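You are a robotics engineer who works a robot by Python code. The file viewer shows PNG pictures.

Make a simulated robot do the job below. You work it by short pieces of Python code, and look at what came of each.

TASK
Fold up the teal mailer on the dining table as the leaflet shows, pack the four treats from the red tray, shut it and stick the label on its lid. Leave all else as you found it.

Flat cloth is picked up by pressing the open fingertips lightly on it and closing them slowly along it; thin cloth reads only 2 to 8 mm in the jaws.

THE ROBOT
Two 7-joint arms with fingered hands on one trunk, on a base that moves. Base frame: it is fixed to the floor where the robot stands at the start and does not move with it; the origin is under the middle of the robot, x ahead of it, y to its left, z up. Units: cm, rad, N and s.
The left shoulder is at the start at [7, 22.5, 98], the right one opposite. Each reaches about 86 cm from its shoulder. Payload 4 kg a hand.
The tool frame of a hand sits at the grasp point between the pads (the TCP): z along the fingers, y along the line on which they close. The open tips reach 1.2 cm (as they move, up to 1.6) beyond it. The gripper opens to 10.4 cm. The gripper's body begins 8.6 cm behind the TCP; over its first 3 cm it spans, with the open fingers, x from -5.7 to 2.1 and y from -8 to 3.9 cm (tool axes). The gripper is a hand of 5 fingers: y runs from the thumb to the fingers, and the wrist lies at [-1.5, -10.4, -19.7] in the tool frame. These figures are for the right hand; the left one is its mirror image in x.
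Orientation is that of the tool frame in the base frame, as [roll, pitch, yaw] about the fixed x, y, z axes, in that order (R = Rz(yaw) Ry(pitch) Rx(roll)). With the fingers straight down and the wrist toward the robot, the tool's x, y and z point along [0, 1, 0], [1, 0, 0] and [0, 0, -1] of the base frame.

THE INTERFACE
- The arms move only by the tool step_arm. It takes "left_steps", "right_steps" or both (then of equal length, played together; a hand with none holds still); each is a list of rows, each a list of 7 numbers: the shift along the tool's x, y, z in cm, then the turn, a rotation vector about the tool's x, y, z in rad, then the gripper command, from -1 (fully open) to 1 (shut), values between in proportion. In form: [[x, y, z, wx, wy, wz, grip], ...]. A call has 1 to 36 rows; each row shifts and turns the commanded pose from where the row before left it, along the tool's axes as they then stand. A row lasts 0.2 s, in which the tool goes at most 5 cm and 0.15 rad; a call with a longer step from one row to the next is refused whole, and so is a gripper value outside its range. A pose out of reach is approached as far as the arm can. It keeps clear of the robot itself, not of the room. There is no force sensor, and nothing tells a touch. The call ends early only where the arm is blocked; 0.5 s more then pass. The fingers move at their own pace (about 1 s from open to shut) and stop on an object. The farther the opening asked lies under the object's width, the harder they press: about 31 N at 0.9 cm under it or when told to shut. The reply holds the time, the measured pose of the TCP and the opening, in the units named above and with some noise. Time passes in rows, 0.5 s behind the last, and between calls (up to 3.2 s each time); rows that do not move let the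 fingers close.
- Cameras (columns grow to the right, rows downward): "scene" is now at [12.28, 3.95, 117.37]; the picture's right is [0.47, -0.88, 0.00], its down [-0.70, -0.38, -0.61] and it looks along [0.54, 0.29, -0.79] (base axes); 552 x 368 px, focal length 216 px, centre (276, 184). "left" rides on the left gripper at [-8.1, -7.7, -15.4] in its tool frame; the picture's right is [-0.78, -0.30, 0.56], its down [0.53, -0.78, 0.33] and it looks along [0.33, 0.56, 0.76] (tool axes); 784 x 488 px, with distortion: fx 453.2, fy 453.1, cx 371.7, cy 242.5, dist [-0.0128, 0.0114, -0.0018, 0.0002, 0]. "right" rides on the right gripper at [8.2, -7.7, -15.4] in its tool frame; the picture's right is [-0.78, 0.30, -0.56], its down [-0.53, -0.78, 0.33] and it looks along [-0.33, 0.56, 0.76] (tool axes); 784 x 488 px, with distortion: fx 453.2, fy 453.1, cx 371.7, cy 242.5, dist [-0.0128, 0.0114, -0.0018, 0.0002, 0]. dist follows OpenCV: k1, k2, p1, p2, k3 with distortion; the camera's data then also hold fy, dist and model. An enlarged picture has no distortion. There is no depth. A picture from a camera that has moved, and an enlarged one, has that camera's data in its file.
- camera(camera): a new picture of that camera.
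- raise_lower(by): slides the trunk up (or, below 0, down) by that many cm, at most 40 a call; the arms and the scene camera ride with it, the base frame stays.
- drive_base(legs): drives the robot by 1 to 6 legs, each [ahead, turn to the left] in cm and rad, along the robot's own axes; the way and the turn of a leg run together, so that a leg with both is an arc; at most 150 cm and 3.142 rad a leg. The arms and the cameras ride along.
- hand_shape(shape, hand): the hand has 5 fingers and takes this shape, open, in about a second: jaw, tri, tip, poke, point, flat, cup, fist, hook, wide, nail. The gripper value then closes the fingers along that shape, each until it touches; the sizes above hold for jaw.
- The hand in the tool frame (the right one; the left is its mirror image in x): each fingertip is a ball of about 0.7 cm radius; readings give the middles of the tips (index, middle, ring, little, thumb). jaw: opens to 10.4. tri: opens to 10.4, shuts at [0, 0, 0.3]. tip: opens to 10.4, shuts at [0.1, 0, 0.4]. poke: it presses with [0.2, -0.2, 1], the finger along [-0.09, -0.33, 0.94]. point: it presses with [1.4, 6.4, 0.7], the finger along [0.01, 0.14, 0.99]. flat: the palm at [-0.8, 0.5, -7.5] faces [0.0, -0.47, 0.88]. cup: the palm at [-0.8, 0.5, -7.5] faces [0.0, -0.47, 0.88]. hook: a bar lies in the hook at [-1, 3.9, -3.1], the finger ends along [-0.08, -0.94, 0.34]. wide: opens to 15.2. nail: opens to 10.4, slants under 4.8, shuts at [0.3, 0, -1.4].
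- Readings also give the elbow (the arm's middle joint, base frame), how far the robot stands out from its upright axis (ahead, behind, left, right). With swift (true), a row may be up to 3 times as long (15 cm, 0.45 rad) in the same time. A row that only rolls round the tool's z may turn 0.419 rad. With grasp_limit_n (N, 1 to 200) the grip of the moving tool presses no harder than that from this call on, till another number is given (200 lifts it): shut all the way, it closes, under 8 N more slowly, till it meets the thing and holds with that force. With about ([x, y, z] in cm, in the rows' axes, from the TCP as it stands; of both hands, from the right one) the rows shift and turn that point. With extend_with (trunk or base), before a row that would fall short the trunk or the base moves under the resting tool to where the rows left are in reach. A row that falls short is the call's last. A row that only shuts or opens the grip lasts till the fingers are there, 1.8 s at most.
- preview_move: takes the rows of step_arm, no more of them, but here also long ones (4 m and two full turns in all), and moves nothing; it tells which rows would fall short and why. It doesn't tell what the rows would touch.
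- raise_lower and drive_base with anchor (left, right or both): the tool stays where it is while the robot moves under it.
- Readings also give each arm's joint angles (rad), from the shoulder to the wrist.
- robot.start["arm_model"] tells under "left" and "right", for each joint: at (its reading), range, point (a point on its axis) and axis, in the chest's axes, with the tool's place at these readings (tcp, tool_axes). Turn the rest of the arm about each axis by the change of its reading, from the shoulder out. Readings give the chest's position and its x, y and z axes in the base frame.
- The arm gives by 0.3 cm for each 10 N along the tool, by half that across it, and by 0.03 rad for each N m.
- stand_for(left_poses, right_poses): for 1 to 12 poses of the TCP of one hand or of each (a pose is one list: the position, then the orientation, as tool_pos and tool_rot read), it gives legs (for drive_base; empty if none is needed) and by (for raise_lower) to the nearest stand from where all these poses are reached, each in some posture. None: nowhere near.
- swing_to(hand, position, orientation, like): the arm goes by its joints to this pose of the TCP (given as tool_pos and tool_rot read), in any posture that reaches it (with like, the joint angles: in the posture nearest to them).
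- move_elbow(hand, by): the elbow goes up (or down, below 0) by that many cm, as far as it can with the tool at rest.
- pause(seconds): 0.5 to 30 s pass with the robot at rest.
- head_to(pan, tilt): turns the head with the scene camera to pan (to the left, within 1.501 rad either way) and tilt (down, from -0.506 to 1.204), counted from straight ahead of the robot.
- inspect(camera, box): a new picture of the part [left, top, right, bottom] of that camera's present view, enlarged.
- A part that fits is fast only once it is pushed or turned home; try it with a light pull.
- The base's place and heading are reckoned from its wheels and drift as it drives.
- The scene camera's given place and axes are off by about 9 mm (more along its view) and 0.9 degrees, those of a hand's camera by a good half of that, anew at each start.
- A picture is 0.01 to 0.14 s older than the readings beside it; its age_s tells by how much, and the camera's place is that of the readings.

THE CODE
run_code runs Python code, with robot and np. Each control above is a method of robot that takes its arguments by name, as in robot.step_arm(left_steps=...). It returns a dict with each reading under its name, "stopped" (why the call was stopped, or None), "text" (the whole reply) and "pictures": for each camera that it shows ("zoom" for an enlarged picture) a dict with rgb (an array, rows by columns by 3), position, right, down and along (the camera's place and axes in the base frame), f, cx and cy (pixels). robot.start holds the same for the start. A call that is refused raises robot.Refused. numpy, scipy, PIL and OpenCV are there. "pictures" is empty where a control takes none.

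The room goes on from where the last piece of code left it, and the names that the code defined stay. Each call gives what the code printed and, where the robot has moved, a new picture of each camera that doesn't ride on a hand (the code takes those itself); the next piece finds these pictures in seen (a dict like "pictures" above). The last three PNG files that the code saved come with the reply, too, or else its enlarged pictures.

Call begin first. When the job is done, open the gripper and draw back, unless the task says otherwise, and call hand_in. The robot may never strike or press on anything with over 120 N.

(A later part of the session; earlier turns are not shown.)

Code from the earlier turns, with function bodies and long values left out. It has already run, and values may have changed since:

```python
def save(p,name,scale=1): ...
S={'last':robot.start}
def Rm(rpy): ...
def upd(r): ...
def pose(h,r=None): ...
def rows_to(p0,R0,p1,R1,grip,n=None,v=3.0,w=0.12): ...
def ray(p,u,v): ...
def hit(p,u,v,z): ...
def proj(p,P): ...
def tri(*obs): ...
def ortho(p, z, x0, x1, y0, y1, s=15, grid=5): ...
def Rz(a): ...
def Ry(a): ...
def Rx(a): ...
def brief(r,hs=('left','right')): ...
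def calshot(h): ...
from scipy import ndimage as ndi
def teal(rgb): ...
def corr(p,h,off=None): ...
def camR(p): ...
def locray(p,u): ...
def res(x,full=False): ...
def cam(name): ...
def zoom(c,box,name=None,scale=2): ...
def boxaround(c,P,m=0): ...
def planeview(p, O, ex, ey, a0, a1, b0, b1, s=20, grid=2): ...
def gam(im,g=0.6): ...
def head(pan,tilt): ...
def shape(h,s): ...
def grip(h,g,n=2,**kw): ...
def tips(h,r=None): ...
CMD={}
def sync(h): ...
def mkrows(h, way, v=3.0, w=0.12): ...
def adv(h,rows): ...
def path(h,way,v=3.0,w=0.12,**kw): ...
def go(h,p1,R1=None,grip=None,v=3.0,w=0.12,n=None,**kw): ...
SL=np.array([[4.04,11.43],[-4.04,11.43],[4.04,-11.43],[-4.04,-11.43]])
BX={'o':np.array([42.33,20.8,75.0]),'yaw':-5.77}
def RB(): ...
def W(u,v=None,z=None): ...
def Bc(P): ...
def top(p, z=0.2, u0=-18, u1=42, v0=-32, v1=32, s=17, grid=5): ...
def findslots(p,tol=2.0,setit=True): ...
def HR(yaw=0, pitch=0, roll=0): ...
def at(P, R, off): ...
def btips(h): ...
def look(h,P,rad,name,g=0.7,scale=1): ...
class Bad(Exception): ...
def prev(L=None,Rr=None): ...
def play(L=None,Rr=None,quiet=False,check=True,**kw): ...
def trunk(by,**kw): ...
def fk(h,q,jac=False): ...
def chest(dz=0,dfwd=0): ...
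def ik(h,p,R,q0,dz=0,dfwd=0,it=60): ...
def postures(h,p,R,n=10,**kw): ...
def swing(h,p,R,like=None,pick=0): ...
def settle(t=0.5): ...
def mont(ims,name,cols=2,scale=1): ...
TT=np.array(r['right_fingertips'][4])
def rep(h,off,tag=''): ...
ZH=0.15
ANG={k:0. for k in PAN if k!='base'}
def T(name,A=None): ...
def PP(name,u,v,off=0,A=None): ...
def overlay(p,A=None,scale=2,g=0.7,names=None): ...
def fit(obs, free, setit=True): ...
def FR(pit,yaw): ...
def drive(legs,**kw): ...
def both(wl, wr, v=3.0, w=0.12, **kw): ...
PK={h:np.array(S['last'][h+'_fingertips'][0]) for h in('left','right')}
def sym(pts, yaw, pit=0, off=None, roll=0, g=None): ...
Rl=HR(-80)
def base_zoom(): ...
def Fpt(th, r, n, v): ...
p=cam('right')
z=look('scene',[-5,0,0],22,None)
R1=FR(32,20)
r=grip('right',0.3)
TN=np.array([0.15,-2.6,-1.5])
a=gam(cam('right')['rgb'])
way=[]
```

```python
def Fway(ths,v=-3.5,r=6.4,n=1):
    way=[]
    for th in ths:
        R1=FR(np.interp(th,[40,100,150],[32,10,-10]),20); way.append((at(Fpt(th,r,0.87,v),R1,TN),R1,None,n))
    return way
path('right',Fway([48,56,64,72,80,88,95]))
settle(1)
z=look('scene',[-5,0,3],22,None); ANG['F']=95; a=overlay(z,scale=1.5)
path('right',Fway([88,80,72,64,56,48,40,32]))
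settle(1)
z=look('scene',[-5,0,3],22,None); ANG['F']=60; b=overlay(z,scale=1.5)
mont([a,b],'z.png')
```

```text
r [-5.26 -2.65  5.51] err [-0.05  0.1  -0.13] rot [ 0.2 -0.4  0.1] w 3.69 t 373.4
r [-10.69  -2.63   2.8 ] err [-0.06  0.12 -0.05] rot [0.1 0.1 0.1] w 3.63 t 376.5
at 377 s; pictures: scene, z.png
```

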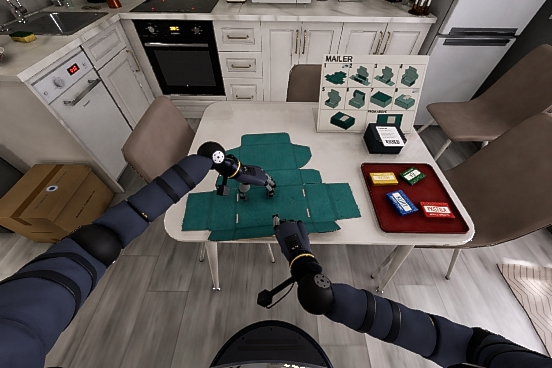

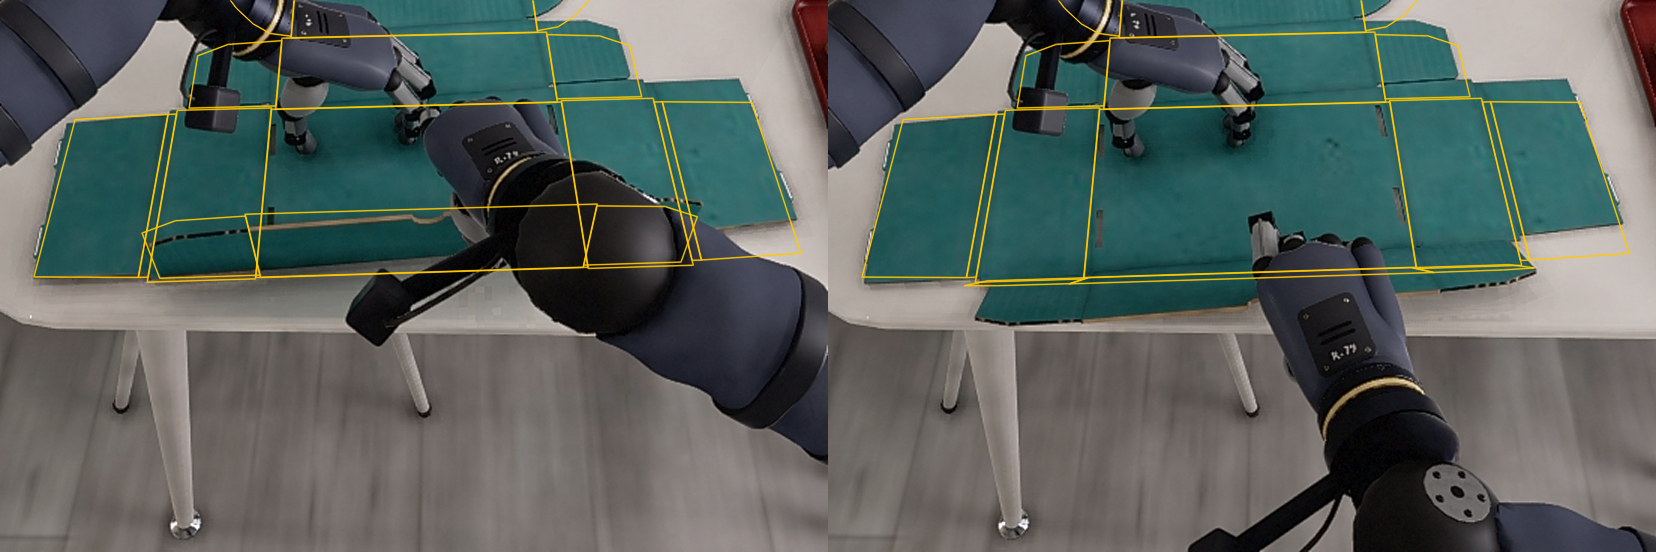

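```python
z0=base_zoom(); findslots(z0); findslots(z0)
fit([(z,1.5,'F',-15.4,11.8,1083-828,320)],['F'])
fit([(z,1.5,'F',-15.4,11.8,249,231)],['F'],setit=False)
print(btips('left'))
z=look('scene',[-5,0,3],22,None); save(overlay(z),'z.png')
```

```text
slots 5 shift [ 1.11 -0.18] turn 2.09 res 0.95
slots 5 shift [-0. -0.] turn 0.0 res 0.98
{'F': 37.2} res 0.7
{'F': 80.5} res 1.4
[[2.63 1.27 0.97]
 [4.19 1.41 0.99]
 [5.9  1.56 1.4 ]
 [7.37 1.5  2.64]
 [2.28 9.29 1.02]]
at 377 s; pictures: z.png
```

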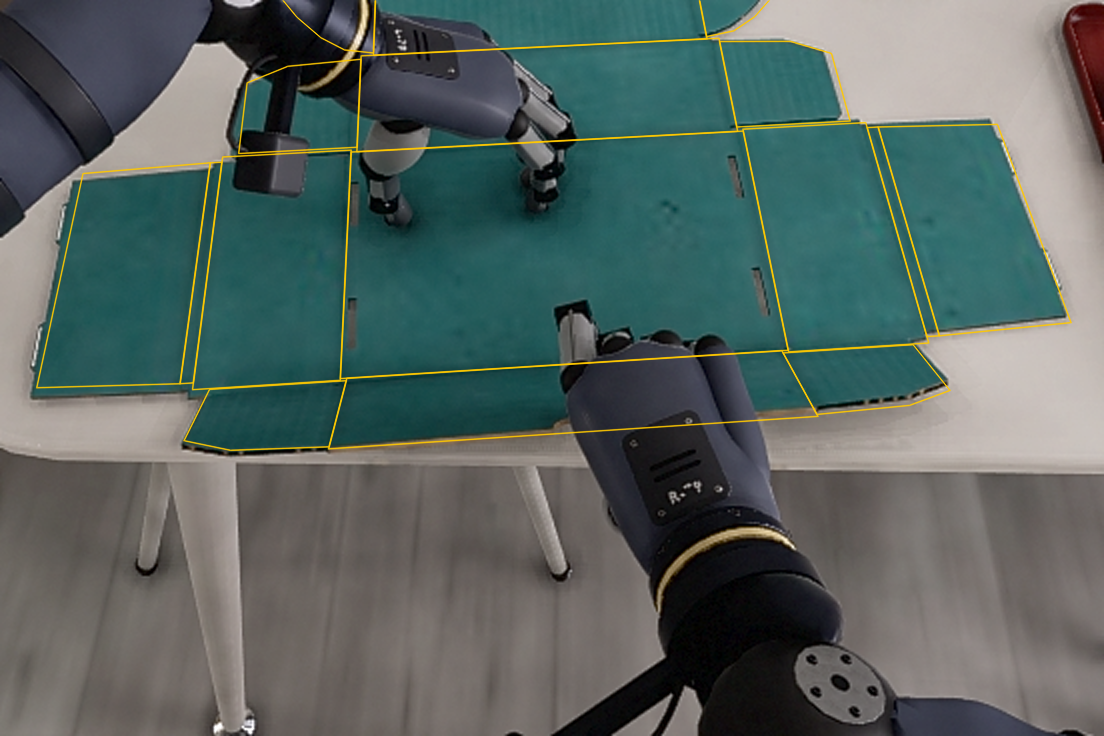

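```python
def findslots(p,tol=2.0,setit=True):
    s=25; im=top(p,0.25,-10,10,-16,16,s=s,grid=0); m=(teal(im)<0.25)&(im.sum(2)>60)
    lab,n=ndi.label(m); A=[];Bq=[]
    for k in range(1,n+1):
        rr,cc=np.nonzero(lab==k); a=len(rr)/s/s
        if 0.5<a<2.5:
            ev,evec=np.linalg.eigh(np.cov(rr/s,cc/s)); ln,wd=np.sqrt(12*ev[::-1])
            if not(2.6<ln<3.6 and wd<0.8 and abs(evec[0,1])>0.9): continue
            q=np.array([10-(rr.mean()+.5)/s,16-(cc.mean()+.5)/s])
            d=np.linalg.norm(SL-q,axis=1)
            if d.min()<tol: A.append(SL[d.argmin()]);Bq.append(q)
    A=np.array(A);Bq=np.array(Bq)
    if len(A)<2: print('slots not found',Bq); return
    a=A-A.mean(0);b=Bq-Bq.mean(0); th=np.degrees(np.arctan2((a[:,0]*b[:,1]-a[:,1]*b[:,0]).sum(),(a*b).sum()))
    t=Bq.mean(0)-Rz(th)[:2,:2]@A.mean(0)
    print('slots',len(A),'shift',t,'turn',round(th,2),'res',np.abs(A@Rz(th)[:2,:2].T+t-Bq).max().round(2))
    if setit: BX['o']=W(t[0],t[1],0); BX['yaw']+=th
findslots(z0); print(BX)
fit([(z,2,'F',-15.4,11.8,330,449),(z,2,'F',-15.4,-11.8,818,410)],['F'])
```

```text
slots 4 shift [-0.19  0.25] turn 1.15 res 0.03
{'o': array([36.14, 21.38, 75.  ]), 'yaw': np.float64(0.645553258675144)}
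{'F': 39.6} res 1.2
at 377 s; pictures: none, as the robot has not moved
```

```python
R1=CMD['right'][1]
path('right',[(at([-18.5,-3.5,2.5],R1,TN),R1),(at([-19,-4,9],R1,TN),R1),(at([-8,-24,14],HR(55,15),TN),HR(55,15))],quiet=True)
go('left',W(2.5,5,6),quiet=True); go('left',W(0,14,14),HR(-80),quiet=True)
findslots(base_zoom())
TF=np.array([4.13,5.62,-4.65])
def Bpt(th,r,n,v):  # point in the back wall's frame, n outward
    a=np.radians(th); return [7.75+r*np.cos(a)+n*np.sin(a),v,ZH+r*np.sin(a)-n*np.cos(a)]
def feas(h,poses,q0=None,**kw):
    q=q0 if q0 is not None else S['last'][h+'_joint angles']
    for p,R in poses:
        q,e,m,el=ik(h,p,R,q,**kw); print('  ',h[0],q,'err',round(e,1),'margin',round(m,2),'elbow',el)
Rf=HR(85,20)
for dz,df in [(-10,13),(-6,15)]:
    print(dz,df)
    feas('right',[(at(P,Rf,TF),Rf) for P in ([19.7,-20,4],[19.7,-8,4],[8,-8,13],[-4,-8,9])],dz=dz,dfwd=df)
    feas('left',[(at([-12.5,-2,4],HR(-90),PK['left']),HR(-90)),(W(0,0,1),HR(-80)),(W(0,24.3,1),HR(-40))],dz=dz,dfwd=df)
print(Bc(chest()[0]))
```

```text
slots 4 shift [-0.01  0.01] turn -0.0 res 0.03
-10 13
   r [ 1.26  0.26 -0.4   0.04  1.42 -1.63 -1.93] err 0.9 margin 0.0 elbow [ -4.59 -29.6   22.77]
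   r [ 2.97 -0.4  -0.14  0.03  1.64 -1.89 -3.  ] err 183.4 margin 0.0 elbow [-30.48  -6.25  60.92]
   r [ 2.97 -0.4  -0.21  0.03  1.55 -2.01 -3.  ] err 165.8 margin 0.0 elbow [-30.45  -6.12  60.86]
   r [ 2.97 -0.4  -0.27  0.03  1.48 -1.93 -3.  ] err 165.5 margin 0.0 elbow [-30.42  -6.01  60.81]
   l [ 1.06  0.51 -1.38  2.38  1.02 -1.22  0.31] err 0.0 margin 0.13 elbow [-3.74 37.87 16.53]
   l [ 0.99  0.6  -1.26  2.09  1.09 -1.12  0.06] err 0.0 margin 0.43 elbow [-5.7  40.72 15.65]
   l [ 0.53  1.42 -0.9   2.41  0.93 -0.83  0.48] err 0.0 margin 0.11 elbow [-23.97  57.69  25.89]
-6 15
   r [ 1.15  0.28 -0.32  0.13  1.37 -1.61 -1.95] err 0.2 margin 0.09 elbow [ -3.88 -30.26  23.42]
   r [ 0.9   0.26 -0.53  0.72  1.56 -1.43 -1.55] err 0.0 margin 0.58 elbow [ -7.3  -28.87  16.21]
   r [ 0.7   0.67 -0.64  1.6   1.76 -1.29 -1.06] err 0.0 margin 0.72 elbow [-16.29 -40.18  15.33]
   r [ 0.33  0.89 -0.58  1.99  1.74 -1.09 -1.04] err 0.0 margin 0.52 elbow [-26.49 -44.88  14.93]
   l [ 0.88  0.51 -1.4   2.39  0.85 -1.24  0.26] err 0.0 margin 0.12 elbow [-4.74 37.97 16.05]
   l [ 0.85  0.6  -1.26  2.1   0.97 -1.09  0.05] err 0.0 margin 0.41 elbow [-5.99 40.81 16.58]
   l [ 0.36  1.42 -0.91  2.4   0.73 -0.74  0.55] err 0.0 margin 0.11 elbow [-22.8   57.57  29.15]
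[-52.86   5.09  40.77]
at 383 s; pictures: scene, 619_zoom.png
```

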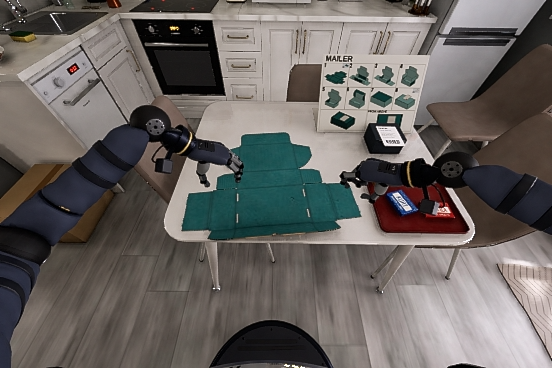

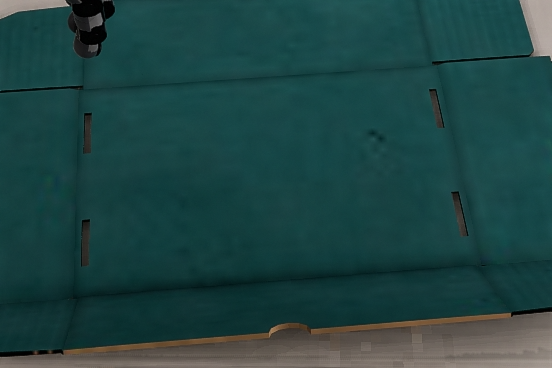

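```python
both([(W(-6,14,22),None)],[(CMD['right'][0]+[0,0,8],None)],quiet=True)
drive([[15,0]]); trunk(-6); head(0,1.05)
shape('left','poke'); shape('right','flat')
go('left',W(0,24,14),HR(-70),quiet=True)
z=base_zoom(); findslots(z); findslots(z)
Rf=HR(80,0)
path('right',[(at([17,-26,14],Rf,TF),Rf),(at([19,-26,5],Rf,TF),Rf)])
print(btips('right'))
Rp=HR(-85)
path('left',[(at([-9,2,12],Rp,PK['left']),Rp),(at([-11.0,-2,5.2],Rp,PK['left']),Rp)])
print(btips('left')[0], Fpt(39.6,5.2,-0.87,-2))
```

```text
[-2.26, 24.71, -0.074] None
chest [-2.03, 24.66, 109.81] None
slots 4 shift [-0.07  0.  ] turn 0.2 res 0.06
slots 4 shift [-0.  0.] turn -0.04 res 0.04
r [ 22.22 -32.26   0.42] err [ 0.13 -0.01  0.07] rot [0.2 0.  0.1] w 0.0 t 395.2
[[ 22.74 -22.62   2.99]
 [ 25.1  -21.96   2.39]
 [ 27.16 -23.18   2.79]
 [ 28.91 -25.78   4.15]
 [ 19.15 -25.95   5.12]]
l [-10.69  -1.98   5.57] err [ 0.12 -0.09  0.13] rot [-0.  -0.  -0.1] w 0.0 t 398.0
[-10.91  -2.08   5.31] [np.float64(-11.102109991352744), -2, np.float64(4.134951267908123)]
at 398 s; pictures: scene, 643_zoom.png
```

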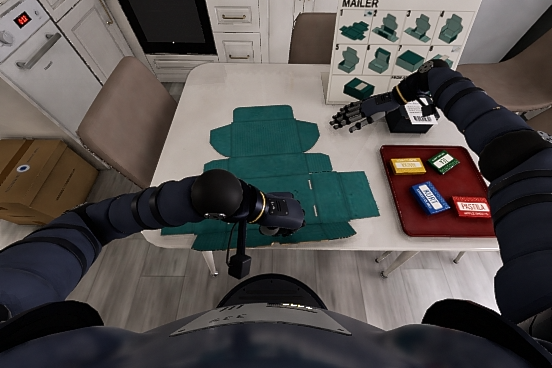

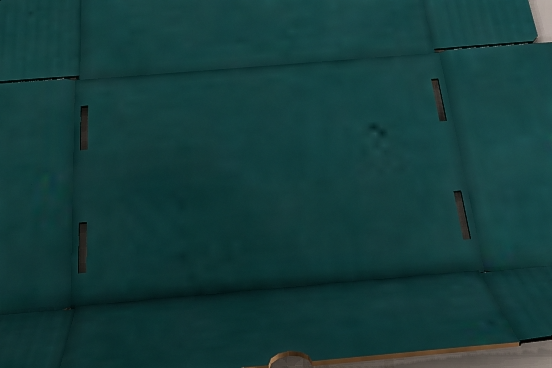

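```python
path('left',[(at(Fpt(th,5.2,-0.87,-2),Rp,PK['left']),Rp,None,2) for th in (40,33,26,19,12,6,3)])
settle(1)
save(gam(cam('right')['rgb']),'r.png')
```

```text
l [-12.58  -1.98   1.73] err [ 0.03 -0.1   0.2 ] rot [-0.2  0.1 -0.1] w 0.0 t 401.0
at 402 s; pictures: scene, r.png
```

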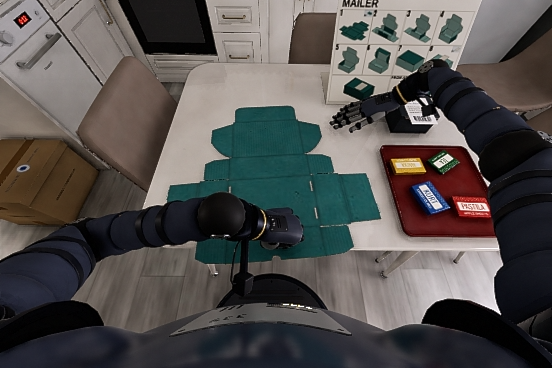

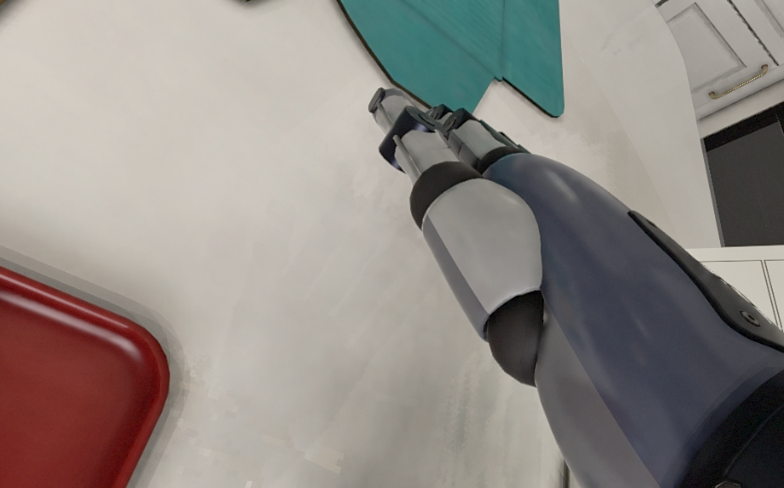

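```python
ANG['F']=3
z=look('scene',[8,-3,0],26,None); a=overlay(z,scale=1.5)
path('left',[(at(Fpt(th,5.2,-0.87,-2),Rp,PK['left']),Rp,None,1) for th in (10,20,30,40,50)]+[(at([-6,14,14],Rp,PK['left']),Rp)])
settle(1)
ANG['F']=39.6
z=look('scene',[-7,-3,0],18,None); b=overlay(z,scale=1.5)
mont([a,b],'z.png')
```

```text
Traceback (most recent call last):
  File "code53", line 4, in <module>
    path('left',[(at(Fpt(th,5.2,-0.87,-2),Rp,PK['left']),Rp,None,1) for th in (10,20,30,40,50)]+[(at([-6,14,14],Rp,PK['left']),Rp)])
    ~~~~^^^^^^^^^^^^^^^^^^^^^^^^^^^^^^^^^^^^^^^^^^^^^^^^^^^^^^^^^^^^^^^^^^^^^^^^^^^^^^^^^^^^^^^^^^^^^^^^^^^^^^^^^^^^^^^^^^^^^^^^^^^^
  File "code18", line 48, in path
    return play(L=rows,**kw) if h=='left' else play(Rr=rows,**kw)
           ~~~~^^^^^^^^^^^^^
  File "code27", line 23, in play
    raise Bad(str(msg)+str([(h,Bc(pose(h)[0])) for h in d]))
Bad: (None, ['left hand out of reach, approached as far as the arm can: row 10 (row 10: joint 4 at its end (1 is at the shoulder); short by 1.0 cm and 0.0 rad)'])[('left', array([-7.17,  8.6 , 11.21]))]
at 405 s; pictures: scene, 655_zoom.png
```

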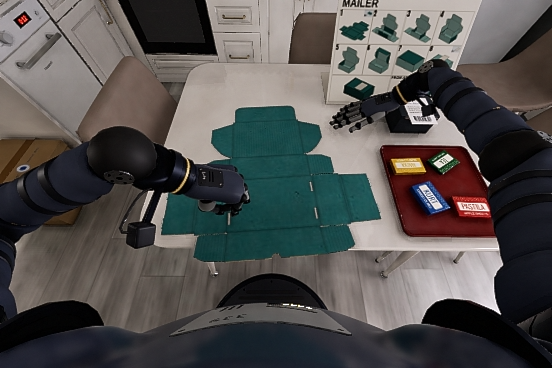

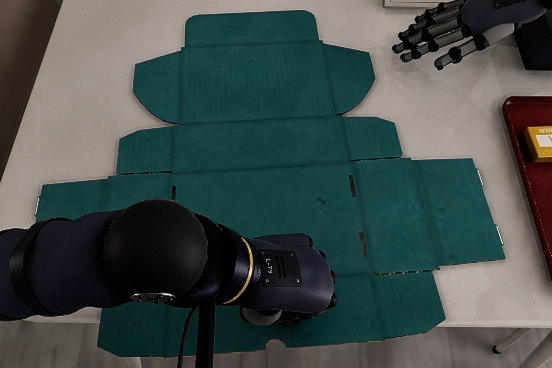

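```python
go('left',W(2,16,14),HR(-80),quiet=True)
findslots(base_zoom(),setit=False)
ANG['F']=0
z=look('scene',[-7,-3,0],18,None); b=overlay(z,scale=1.5)
mont([a,b],'z.png')
```

```text
slots 4 shift [-0.49 -0.1 ] turn -0.93 res 0.05
at 406 s; pictures: scene, z.png
```

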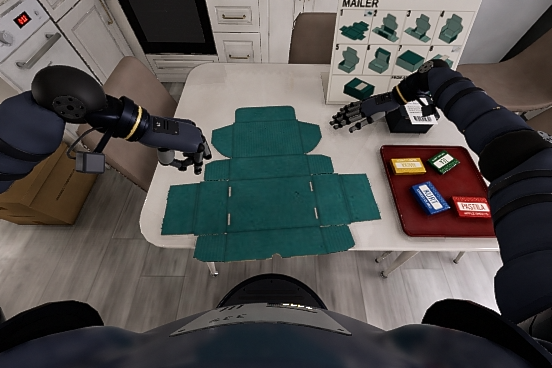

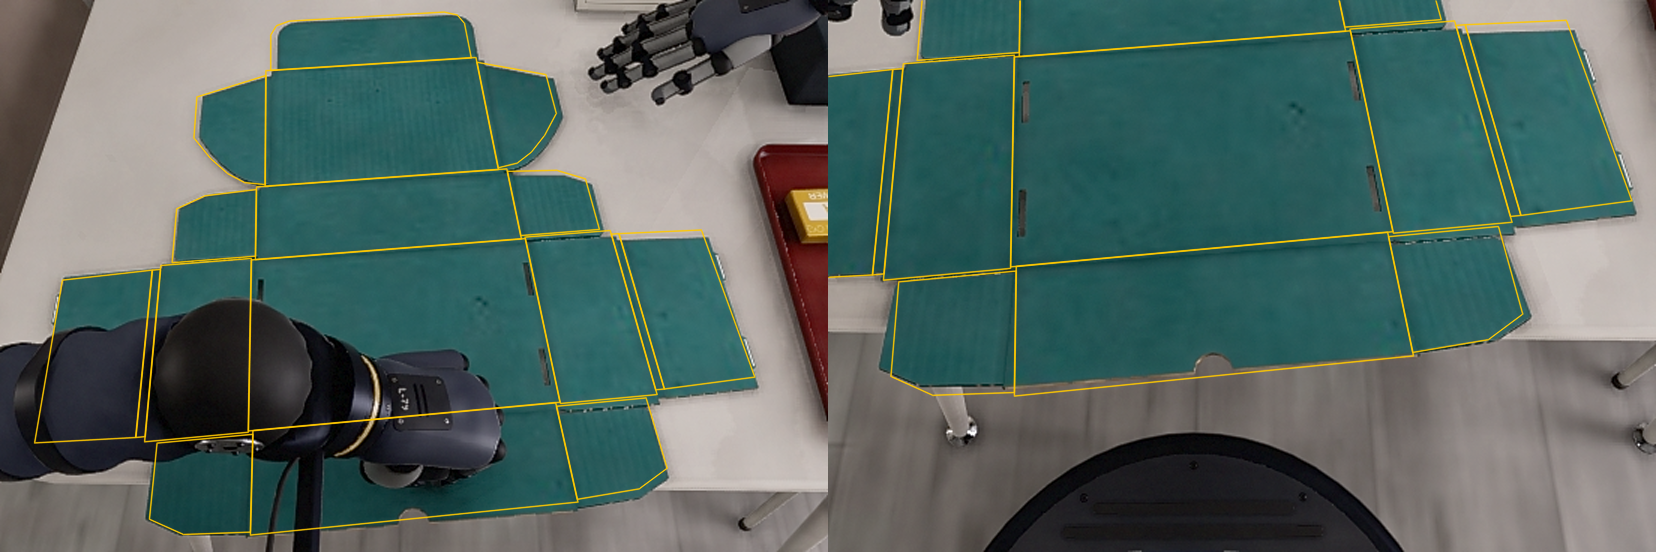

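```python
findslots(base_zoom())
fit([(z,1.5,'F',-15.4,11.8,1007-828,388),(z,1.5,'F',-15.4,-11.8,1419-828,357),(z,1.5,'eFL',-13.6,19,880-828,371),(z,1.5,'eFR',-13.6,-19,1531-828,317)],['F'])
```

```text
slots 4 shift [-0.49 -0.1 ] turn -0.88 res 0.06
{'F': 14.7} res 1.7
at 406 s; pictures: 673_zoom.png
```

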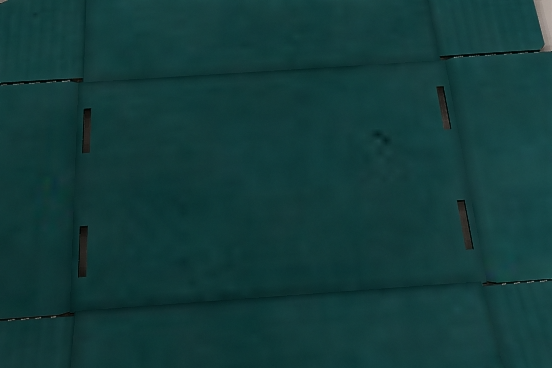

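```python
path('right',[(at([17,-26,14],Rf,TF),Rf)],quiet=True)
go('right',W(6,-24,14),HR(50,10),quiet=True)
trunk(6); drive([[-13,0]]); head(0,0.92)
shape('right','nail'); grip('right',0.3); shape('left','jaw')
z=base_zoom(); findslots(z); findslots(z)
Rl=HR(-88)
path('left',[(W(3.2,12,8),Rl,-0.3),(W(3.2,6,3),Rl)],quiet=True); go('left',W(3.2,6,0.5),v=0.6); print(btips('left'))
R1=FR(32,20)
path('right',[(at([-10,-16,8],HR(35,15),TN),HR(35,15)),(at([-17.5,-3,5],R1,TN),R1),(at([-17.3,-3,2.5],R1,TN),R1)],quiet=True)
go('right',at([-17.0,-3,0.5],R1,TN),v=1,quiet=True)
go('right',at([-14.2,-3,0.5],R1,TN),v=0.8,quiet=True); print(btips('right')[[0,4]])
path('right',Fway([14,22,30,38,46,54,62,70,78,86,94,102],v=-3))
z=look('scene',[-3,0,3],20,None); ANG['F']=102; save(overlay(z),'z.png')
```

```text
chest [-2.1, 24.66, 115.72] None
[-14.86, 25.51, -0.08] None
slots 4 shift [0.21 0.08] turn 0.05 res 0.07
slots 4 shift [0. 0.] turn -0.02 res 0.06
l [3.16 5.67 1.35] err [-0.04 -0.33  0.85] rot [-0.2 -0.4  0.1] w 6.82 t 422.8
[[2.65 1.74 1.  ]
 [4.36 1.75 0.93]
 [6.   1.52 1.45]
 [7.48 1.72 2.52]
 [3.02 9.9  1.07]]
[[ -9.92  -1.23   3.16]
 [-14.22  -2.94   0.57]]
r [-4.47 -2.15  5.57] err [-0.    0.1   0.06] rot [0.2 0.2 0.1] w 3.68 t 431.5
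at 431 s; pictures: scene, z.png
```

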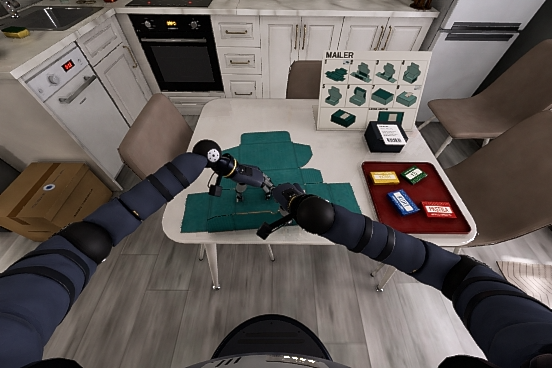

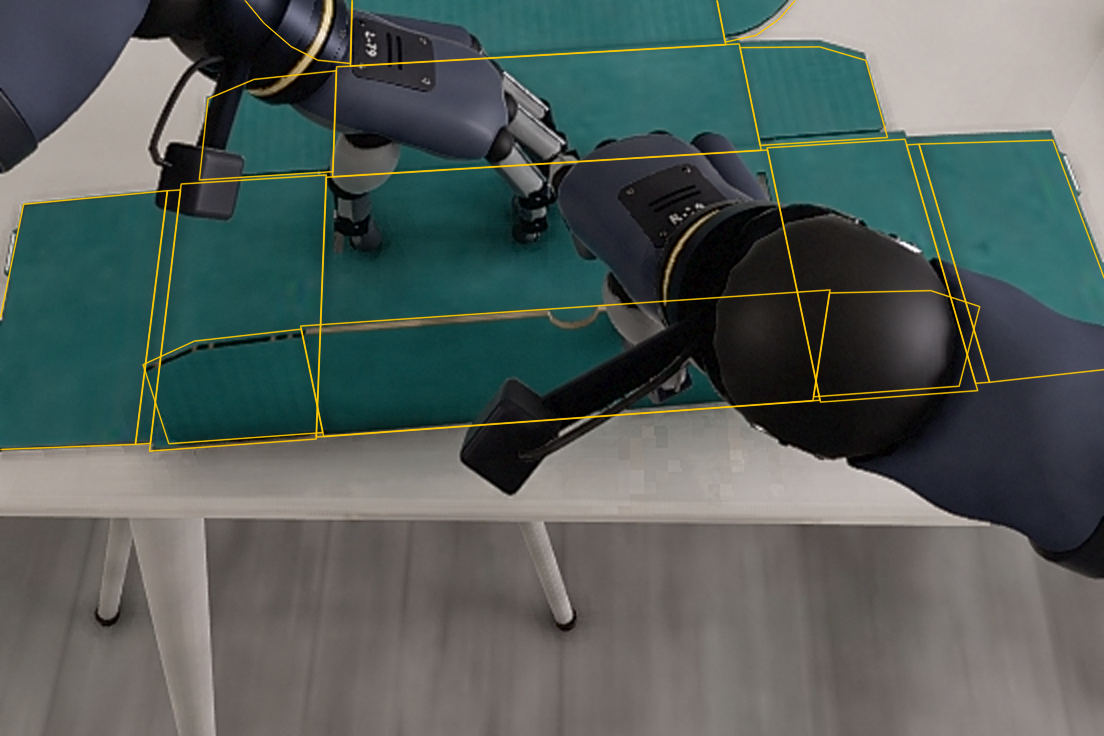

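```python
def Fway(ths,v=-3.8,r=6.3,n=1):
    way=[]
    for th in ths:
        R1=FR(np.interp(th,[40,100,150],[32,10,3]),np.interp(th,[100,120],[20,12])); way.append((at(Fpt(th,r,0.87,v),R1,TN),R1,None,n))
    return way
path('right',Fway([109,116,123,130,137]))
settle(1)
z1=look('scene',[-3,0,3],20,None)
path('right',Fway([128,118,108,98,88,78,68,58,50]))
settle(1)
z2=look('scene',[-3,0,3],20,None)
findslots(base_zoom(),setit=False)
ANG['F']=137; a=overlay(z1,scale=1.5); ANG['F']=80; b=overlay(z2,scale=1.5); mont([a,b],'z.png')
```

```text
r [-1.04 -3.33  4.18] err [-0.09  0.08  0.38] rot [ 0.3 -0.3  0. ] w 3.64 t 432.9
r [-9.48 -3.15  4.61] err [-0.02 -0.1   0.33] rot [ 0.1 -0.2  0.2] w 3.7 t 436.2
slots 3 shift [ 0.82 -0.44] turn 3.17 res 0.02
at 437 s; pictures: scene, z.png
```

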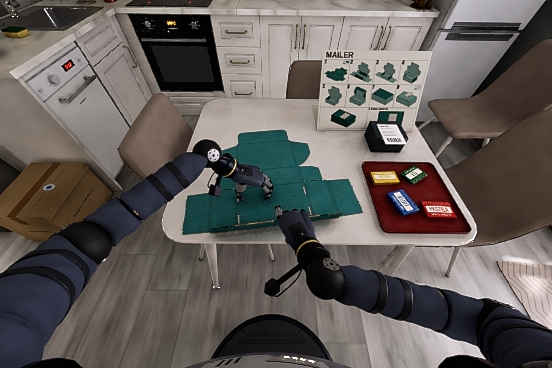

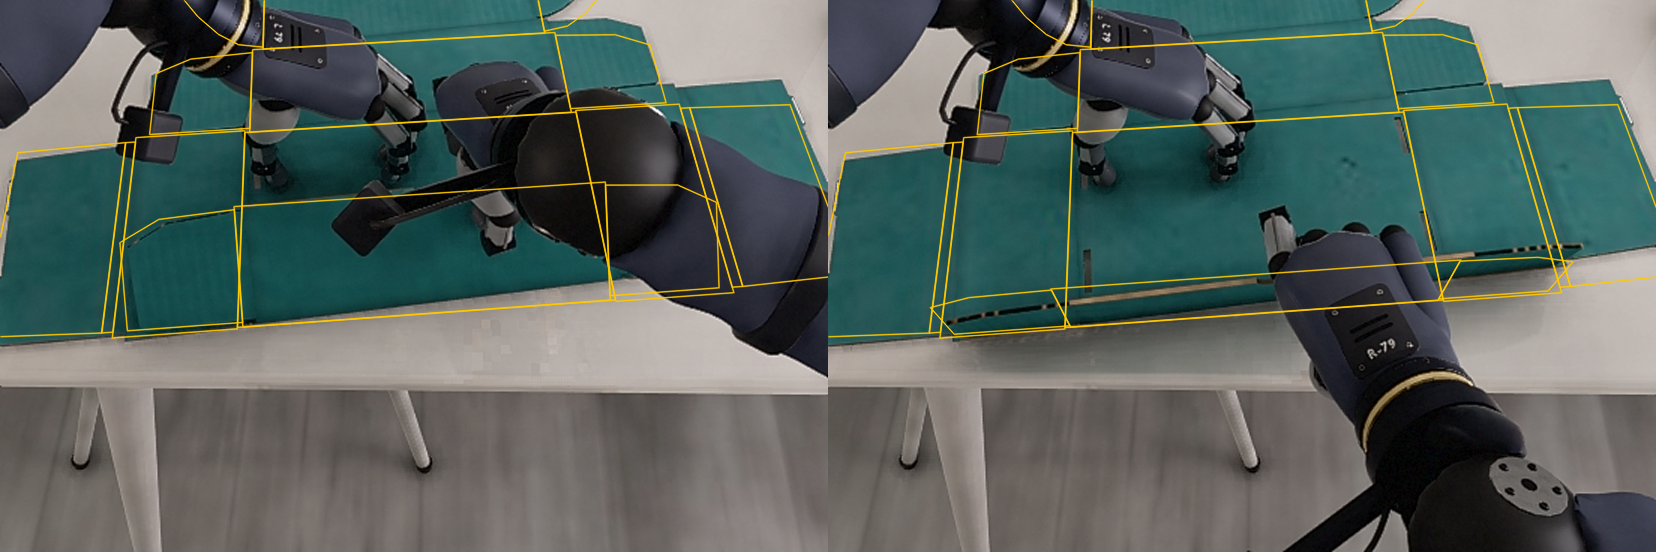

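```python
findslots(base_zoom()); print(BX)
ANG['F']=125; fit([(z1,1.5,'F',-15.4,11.8,238,210),(z1,1.5,'eFL',-13.6,19,126,247)],['F'])
ANG['F']=80; fit([(z2,1.5,'F',-15.4,11.8,1057-828,305),(z2,1.5,'eFL',-13.6,19,943-828,324),(z2,1.5,'eFR',-13.6,-19,1583-828,245)],['F'])
print(btips('left'), S['last']['right_joint angles'])
```

```text
slots 3 shift [ 0.82 -0.44] turn 3.16 res 0.02
{'o': array([36.59, 20.92, 75.  ]), 'yaw': np.float64(3.1189463917534335)}
{'F': 127.2} res 2.1
{'F': 71.8} res 7.7
[[2.09 2.13 1.02]
 [3.83 2.29 1.16]
 [5.41 1.74 1.49]
 [6.92 1.81 2.63]
 [2.99 9.99 1.08]] [0.33, 0.634, -1.237, 2.241, -0.489, -1.166, 1.005]
at 437 s; pictures: 727_zoom.png
```

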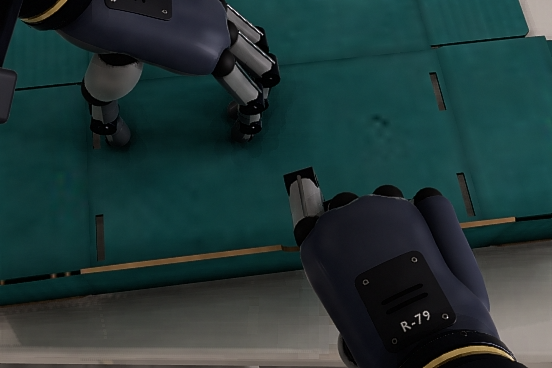

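```python
go('left',CMD['left'][0]+[0,0,2.5],quiet=True); Rl=HR(-88)
go('left',W(3.4,5.5,3),Rl,quiet=True); go('left',W(3.4,5.5,0.6),v=0.8,quiet=True)
path('right',Fway([58],v=-3.5),quiet=True)
path('right',Fway([72,86,100,113,126,138,148,155,156],v=-3.5))
z1=look('scene',[-3,0,3],20,None)
path('right',Fway([145,132,118,104,90,76,62],v=-3.5))
settle(1)
z2=look('scene',[-3,0,3],20,None)
findslots(base_zoom())
ANG['F']=150; a=overlay(z1,scale=1.5); ANG['F']=88; b=overlay(z2,scale=1.5); mont([a,b],'z.png')
```

```text
r [ 0.13 -2.95  3.16] err [-0.27  0.16  1.02] rot [ 0.3 -0.2 -0.2] w 3.64 t 443.1
r [-8.56 -2.83  4.93] err [-0.07 -0.07 -0.02] rot [ 0.3 -0.2 -0.1] w 3.64 t 445.0
slots 2 shift [1.05 0.01] turn 3.45 res 0.01
at 446 s; pictures: scene, z.png
```

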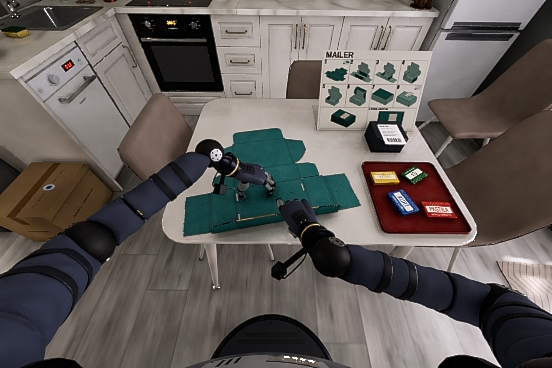

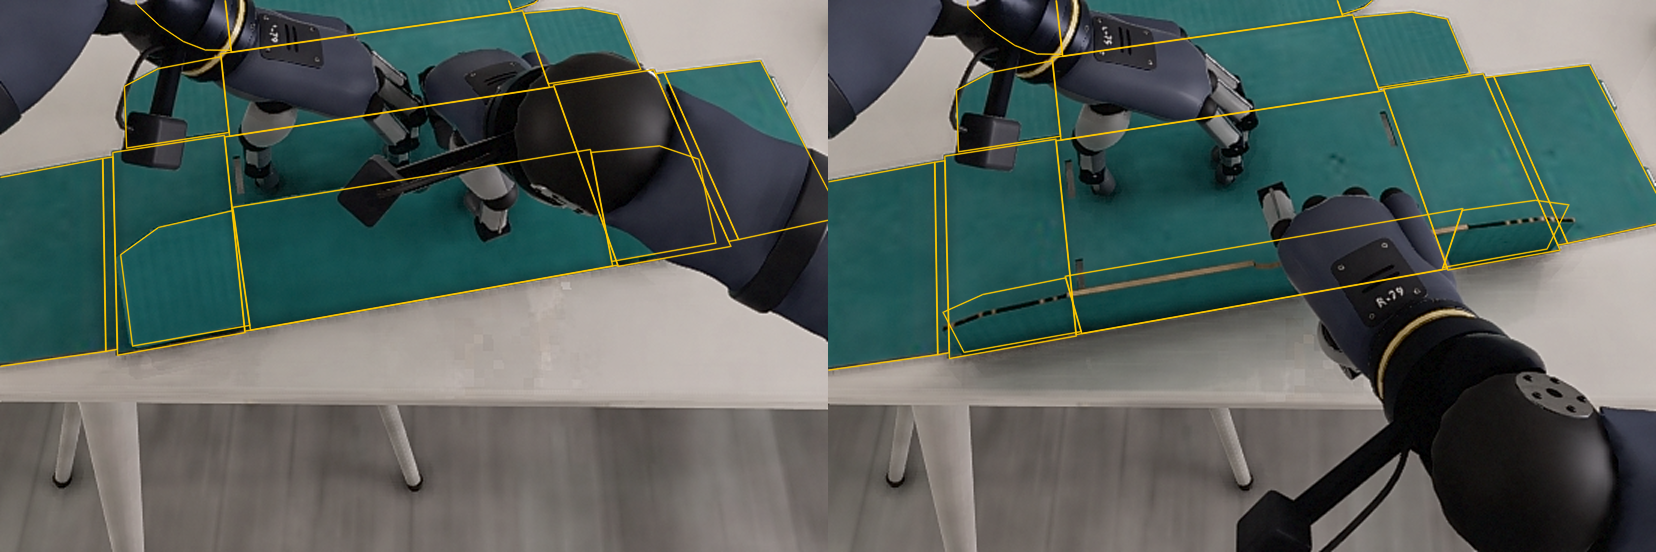

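```python
ANG['F']=80; fit([(z2,1.5,'F',-15.4,11.8,1068-828,294),(z2,1.5,'F',-15.4,-11.8,1467-828,227)],['F'])
save(gam(z1['rgb'][100:280,50:330],0.5),'z.png',4); print(BX)
```

```text
{'F': 79.3} res 0.8
{'o': array([37.64, 20.99, 75.  ]), 'yaw': np.float64(6.565564224991212)}
at 446 s; pictures: z.png
```

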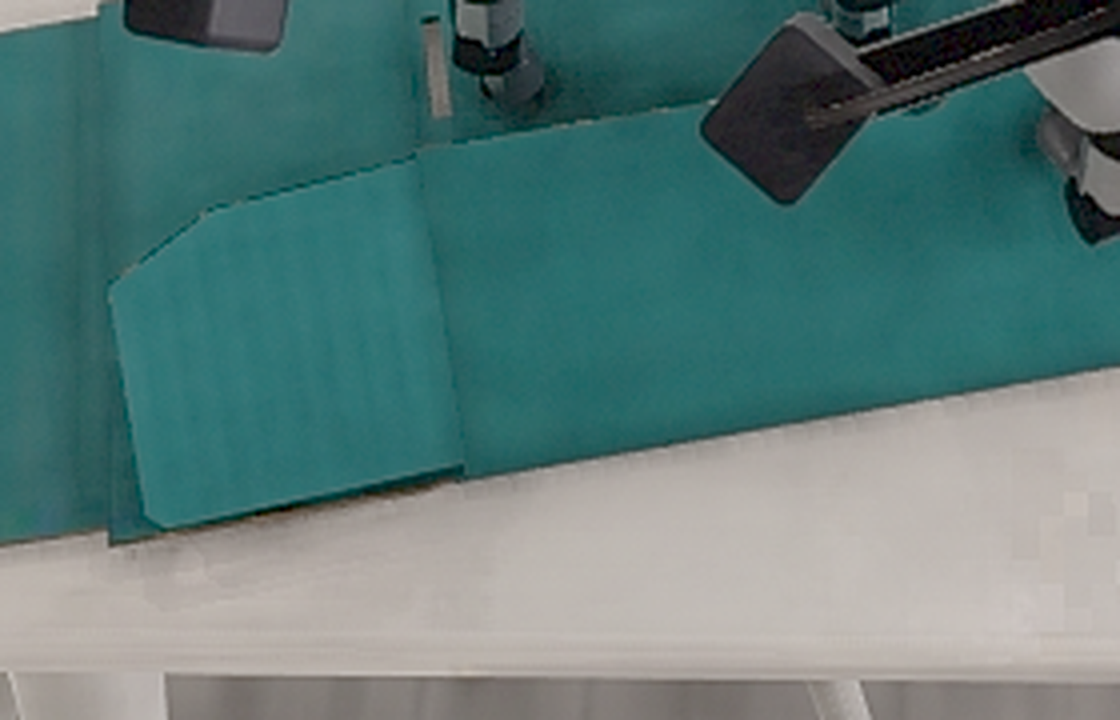

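```python
A0=dict(ANG); ANG['F']=135
fit([(z1,4,'F',-15.4,11.8,415+200,153+400),(z1,4,'eFL',-13.6,19,108+200,290+400),(z1,4,'eFL',-14.9,16.5,207+200,215+400)],['F','eFL'],setit=False)
for th in (125,130,135,140,145,150):
    A=dict(A0,F=th); print(th,(proj(z1,W(PP('F',-15.4,11.8,0,A)))[0]+.5)*4-[200,400])
ANG.update(A0)
print(S['last']['text'])
```

```text
{'F': 137.2, 'eFL': -5.7} res 1.2
125 [414.07 176.08]
130 [414.57 166.28]
135 [415.48 159.1 ]
140 [416.77 154.53]
145 [418.43 152.51]
150 [420.42 153.  ]
time_s: 446.0
left_tool_pos: [39.76, 26.37, 76.39]
left_tool_rot: [3.135, -0.006, 0.088]
left_gripper_width: 6.57
left_shape: jaw
left_fingertips: [[-0.54, 4.13, 0.5], [1.1, 3.89, 0.42], [2.68, 4.25, -0.06], [4.34, 4.25, -1.21], [0.0, -4.06, 0.23]]
left_joint angles: [0.801, 0.435, -0.956, 1.401, 1.292, -1.136, -0.77]
left_elbow: [17.52, 58.28, 95.31]
right_tool_pos: [28.22, 17.59, 79.91]
right_tool_rot: [2.745, 0.139, 1.945]
right_gripper_width: 3.66
right_shape: nail
right_fingertips: [[0.2, 2.56, -1.36], [-0.84, -0.38, -4.64], [-2.52, -0.72, -5.55], [-3.73, -0.85, -6.13], [0.1, -2.6, -1.57]]
right_joint angles: [0.426, 0.665, -1.197, 2.227, -0.251, -1.122, 0.934]
right_elbow: [0.63, -16.84, 91.12]
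trunk travel left (down, up): [-65.2, 28.8]
robot x, y, heading: [-14.86, 25.51, -0.08]
stands out: [60.8, 27.0, 43.0, 48.7]
chest position: [-14.97, 25.73, 115.72]
chest axes: [[0.9971, -0.076, 0.0013], [0.076, 0.9971, 0.0003], [-0.0013, -0.0002, 1.0]]
head pan, tilt: [0.0, 0.918]
at 446 s; pictures: none, as the robot has not moved
```

```python
p,R=CMD['right']
path('right',[(p+RB()@[-1.5,0,5],R),(W(-6,-14,16),HR(20,10))],quiet=True)
p,R=CMD['left']
path('left',[(p+[0,0,10],R),(W(0,16,20),HR(-80))],quiet=True)
p,R=CMD['right']; go('right',p+[0,0,6],quiet=True)
drive([[12,0]]); trunk(-5); head(0,1.05)
shape('right','jaw'); shape('left','flat')
z=look('scene',[0,0,3],20,None); findslots(base_zoom()); save(overlay(z),'z.png')
Rw=HR(0,10.7)
feas('right',[(W(Fpt(79.3,5,0,1)),Rw),(W(-2,1,25),HR(0,-25))])
```

```text
[-3.34, 24.69, -0.071] None
chest [-3.05, 24.76, 110.89] None
slots 2 shift [-0.21  0.17] turn -0.24 res 0.01
   r [-0.19  0.06 -0.91  2.48 -0.6  -1.57  0.45] err 0.0 margin 0.04 elbow [-42.14 -14.9    3.23]
   r [ 1.   -0.4  -0.17  1.9  -1.85 -2.01 -1.07] err 66.7 margin 0.0 elbow [-8.51 -7.29 21.33]
at 460 s; pictures: scene, z.png
```

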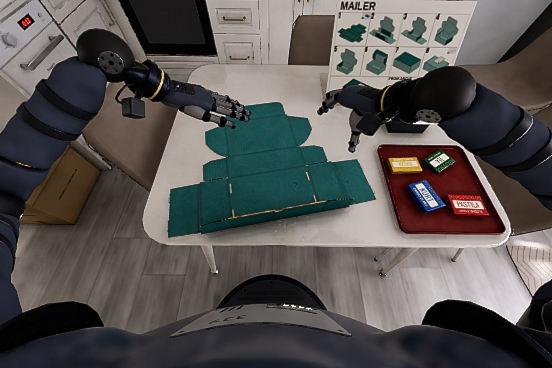

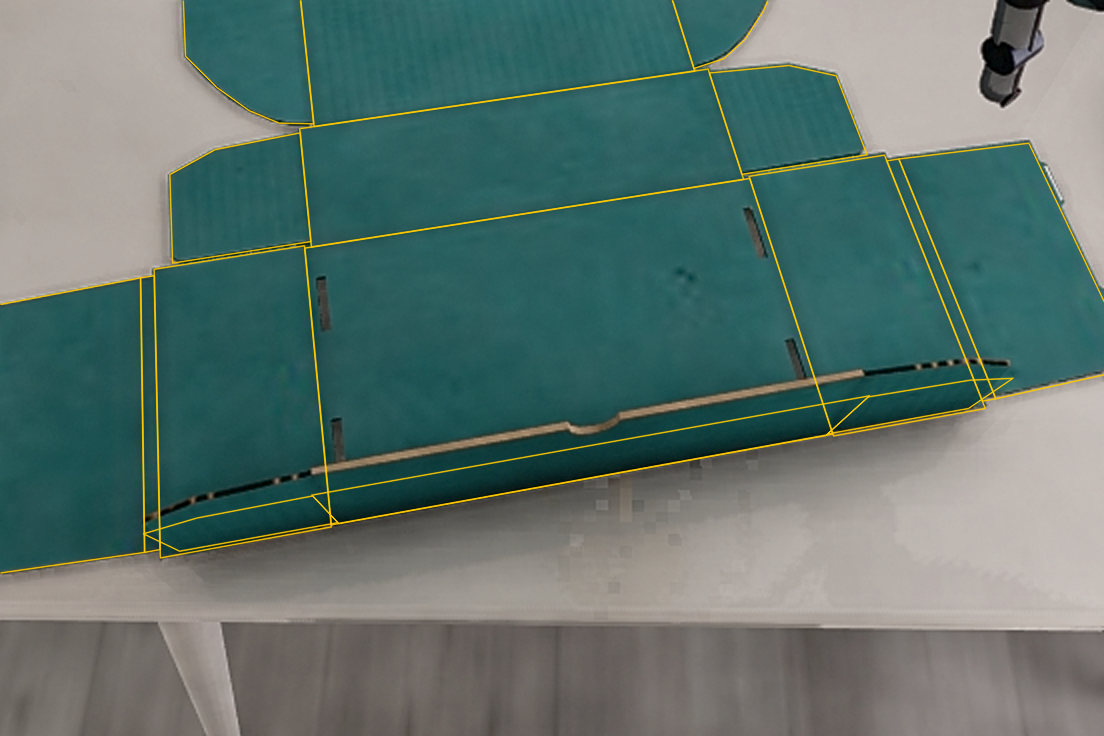

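```python
fit([(z,2,'F',-15.4,11.8,313,471),(z,2,'F',-15.4,-11.8,863,373),(z,2,'eFL',-13.6,19,146,519),(z,2,'eFR',-13.6,-19,1009,363)],['F','eFL','eFR'])
```

```text
{'F': 86.6, 'eFL': -1.4, 'eFR': -0.6} res 2.0
at 460 s; pictures: none, as the robot has not moved
```

```python
def feas(h,poses,q0=None,**kw):
    q=q0 if q0 is not None else S['last'][h+'_joint angles']
    for p,R in poses:
        q2,e,m,el=ik(h,p,R,q,**kw); print('  ',h[0],q2,'err',round(e,1),'margin',round(m,2),'elbow',el)
        if e<1: q=q2
print(S['last']['right_joint angles'],Bc(chest()[0]))
for dz,df in [(0,-3),(4,-2),(4,0)]:
    print(dz,df)
    feas('right',[(W(-8,-8,14),HR(15,0)),(W(Fpt(86.6,5,0,1)),HR(0,3.4)),(W(Fpt(86.6,5,0,1)),HR(-10,3.4)),(W(-5,1,15),HR(-10,-10)),(W(-2,1,22),HR(-10,-10))],dz=dz,dfwd=df)
```

```text
[0.953, 1.009, -0.89, 2.246, 0.967, -1.171, 0.583] [-39.79   8.04  35.89]
0 -3
   r [ 1.25  0.87 -1.35  2.51  0.84 -1.48  1.18] err 2.4 margin 0.0 elbow [-23.11 -42.42  29.18]
   r [ 0.72  0.39 -1.35  2.38  0.14 -1.88  1.28] err 0.0 margin 0.13 elbow [-21.44 -29.28  12.68]
   r [ 0.22  0.11 -0.99  2.34 -0.37 -1.95  0.8 ] err 0.0 margin 0.06 elbow [-32.28 -18.31   3.94]
   r [ 0.28 -0.4  -0.54  2.23 -0.73 -2.01  0.01] err 13.8 margin 0.0 elbow [-27.78  -3.02   7.53]
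   r [ 1.9   0.36 -1.64  2.1   1.4  -1.53  1.73] err 0.0 margin 0.42 elbow [-12.44 -30.04  45.94]
4 -2
   r [ 1.01  0.87 -1.3   2.51  0.65 -1.49  1.12] err 2.9 margin 0.0 elbow [-24.07 -42.09  28.26]
   r [ 0.16  0.26 -1.01  2.33 -0.26 -1.72  0.79] err 0.0 margin 0.18 elbow [-34.05 -22.77   8.15]
   r [-0.15 -0.04 -0.82  2.3  -0.6  -1.63  0.54] err 0.0 margin 0.22 elbow [-41.88 -11.77   7.12]
   r [ 0.14 -0.4  -0.59  2.24 -0.65 -2.01  0.12] err 5.5 margin 0.0 elbow [-30.7   -2.4   10.49]
   r [ 0.43 -0.4  -0.48  2.16 -0.75 -2.01 -0.04] err 19.4 margin 0.0 elbow [-22.61  -4.1   13.35]
4 0
   r [ 1.    0.87 -1.32  2.51  0.61 -1.53  1.17] err 7.2 margin 0.0 elbow [-22.38 -42.52  28.04]
   r [-0.    0.18 -0.95  2.37 -0.39 -1.69  0.65] err 0.0 margin 0.14 elbow [-36.83 -19.85   7.14]
   r [-0.22 -0.04 -0.85  2.33 -0.66 -1.61  0.53] err 0.0 margin 0.18 elbow [-42.27 -11.57   7.47]
   r [ 0.08 -0.4  -0.64  2.3  -0.71 -2.01  0.1 ] err 6.0 margin 0.0 elbow [-30.68  -2.33  10.2 ]
   r [ 0.37 -0.4  -0.53  2.22 -0.84 -2.01 -0.1 ] err 21.6 margin 0.0 elbow [-22.16  -4.1   12.62]
at 460 s; pictures: none, as the robot has not moved
```

```python
trunk(8)
shape('left','poke'); shape('right','poke')
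Rp={'left':HR(-40),'right':HR(50)}
piv=np.array([0,-22.,0])
both([(at([-3,28,12],Rp['left'],PK['left']),Rp['left']),(at([-8.6,25.5,4],Rp['left'],PK['left']),Rp['left']),(at([-8.6,25.5,2],Rp['left'],PK['left']),Rp['left'])],
     [(at([0,-22,12],Rp['right'],PK['right']),Rp['right']),(at([0,-22,4],Rp['right'],PK['right']),Rp['right']),(at([0,-22,2],Rp['right'],PK['right']),Rp['right'])])
both([(at([-8.6,25.5,0.8],Rp['left'],PK['left']),Rp['left'])],[(at([0,-22,0.75],Rp['right'],PK['right']),Rp['right'])],v=0.5)
way=[]
for a in np.linspace(0,-10.8,10):
    P=piv+Rz(a)@(np.array([-7.7,25.5,0.8])-piv); R=Rz(a)@Rp['left']; way.append((at(P,R,PK['left']),R,None,2))
path('left',way)
both([(CMD['left'][0]+RB()@[-0.7,0.5,0],None),(CMD['left'][0]+RB()@[-0.7,3,9],None)],[(CMD['right'][0]+[0,0,1],None),(CMD['right'][0]+RB()@[0,-3,9],None)],quiet=True)
BX['o']=W(piv-Rz(-10.8)@piv); BX['yaw']-=10.8
findslots(base_zoom(),3); findslots(base_zoom()); print(BX)
z=look('scene',[5,0,3],28,None); save(overlay(z),'z.png')
```

```text
chest [-3.21, 24.8, 118.74] None
Traceback (most recent call last):
  File "code65", line 6, in <module>
    both([(at([-3,28,12],Rp['left'],PK['left']),Rp['left']),(at([-8.6,25.5,4],Rp['left'],PK['left']),Rp['left']),(at([-8.6,25.5,2],Rp['left'],PK['left']),Rp['left'])],
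    ~~~~^^^^^^^^^^^^^^^^^^^^^^^^^^^^^^^^^^^^^^^^^^^^^^^^^^^^^^^^^^^^^^^^^^^^^^^^^^^^^^^^^^^^^^^^^^^^^^^^^^^^^^^^^^^^^^^^^^^^^^^^^^^^^^^^^^^^^^^^^^^^^^^^^^^^^^^^^^^^^^^
  File "code41", line 15, in both
    return play(L=L,Rr=Rr_,**kw)
  File "code27", line 16, in play
    if e: raise Bad('preview (chunk %d): %s'%(i,e))
          ^^^^^^^^^^^^^^^^^^^^^^^^^^^^^^^^^^^^^^^^^
Bad: preview (chunk 0): ['left hand would fall short: row 8 (row 8: joint 4 at its end (1 is at the shoulder); short by 0.5 cm and 0.017 rad; another posture of the arm reaches the last pose; with extend_with the robot looks for a place from which the rows are in reach)']
at 468 s; pictures: scene
```

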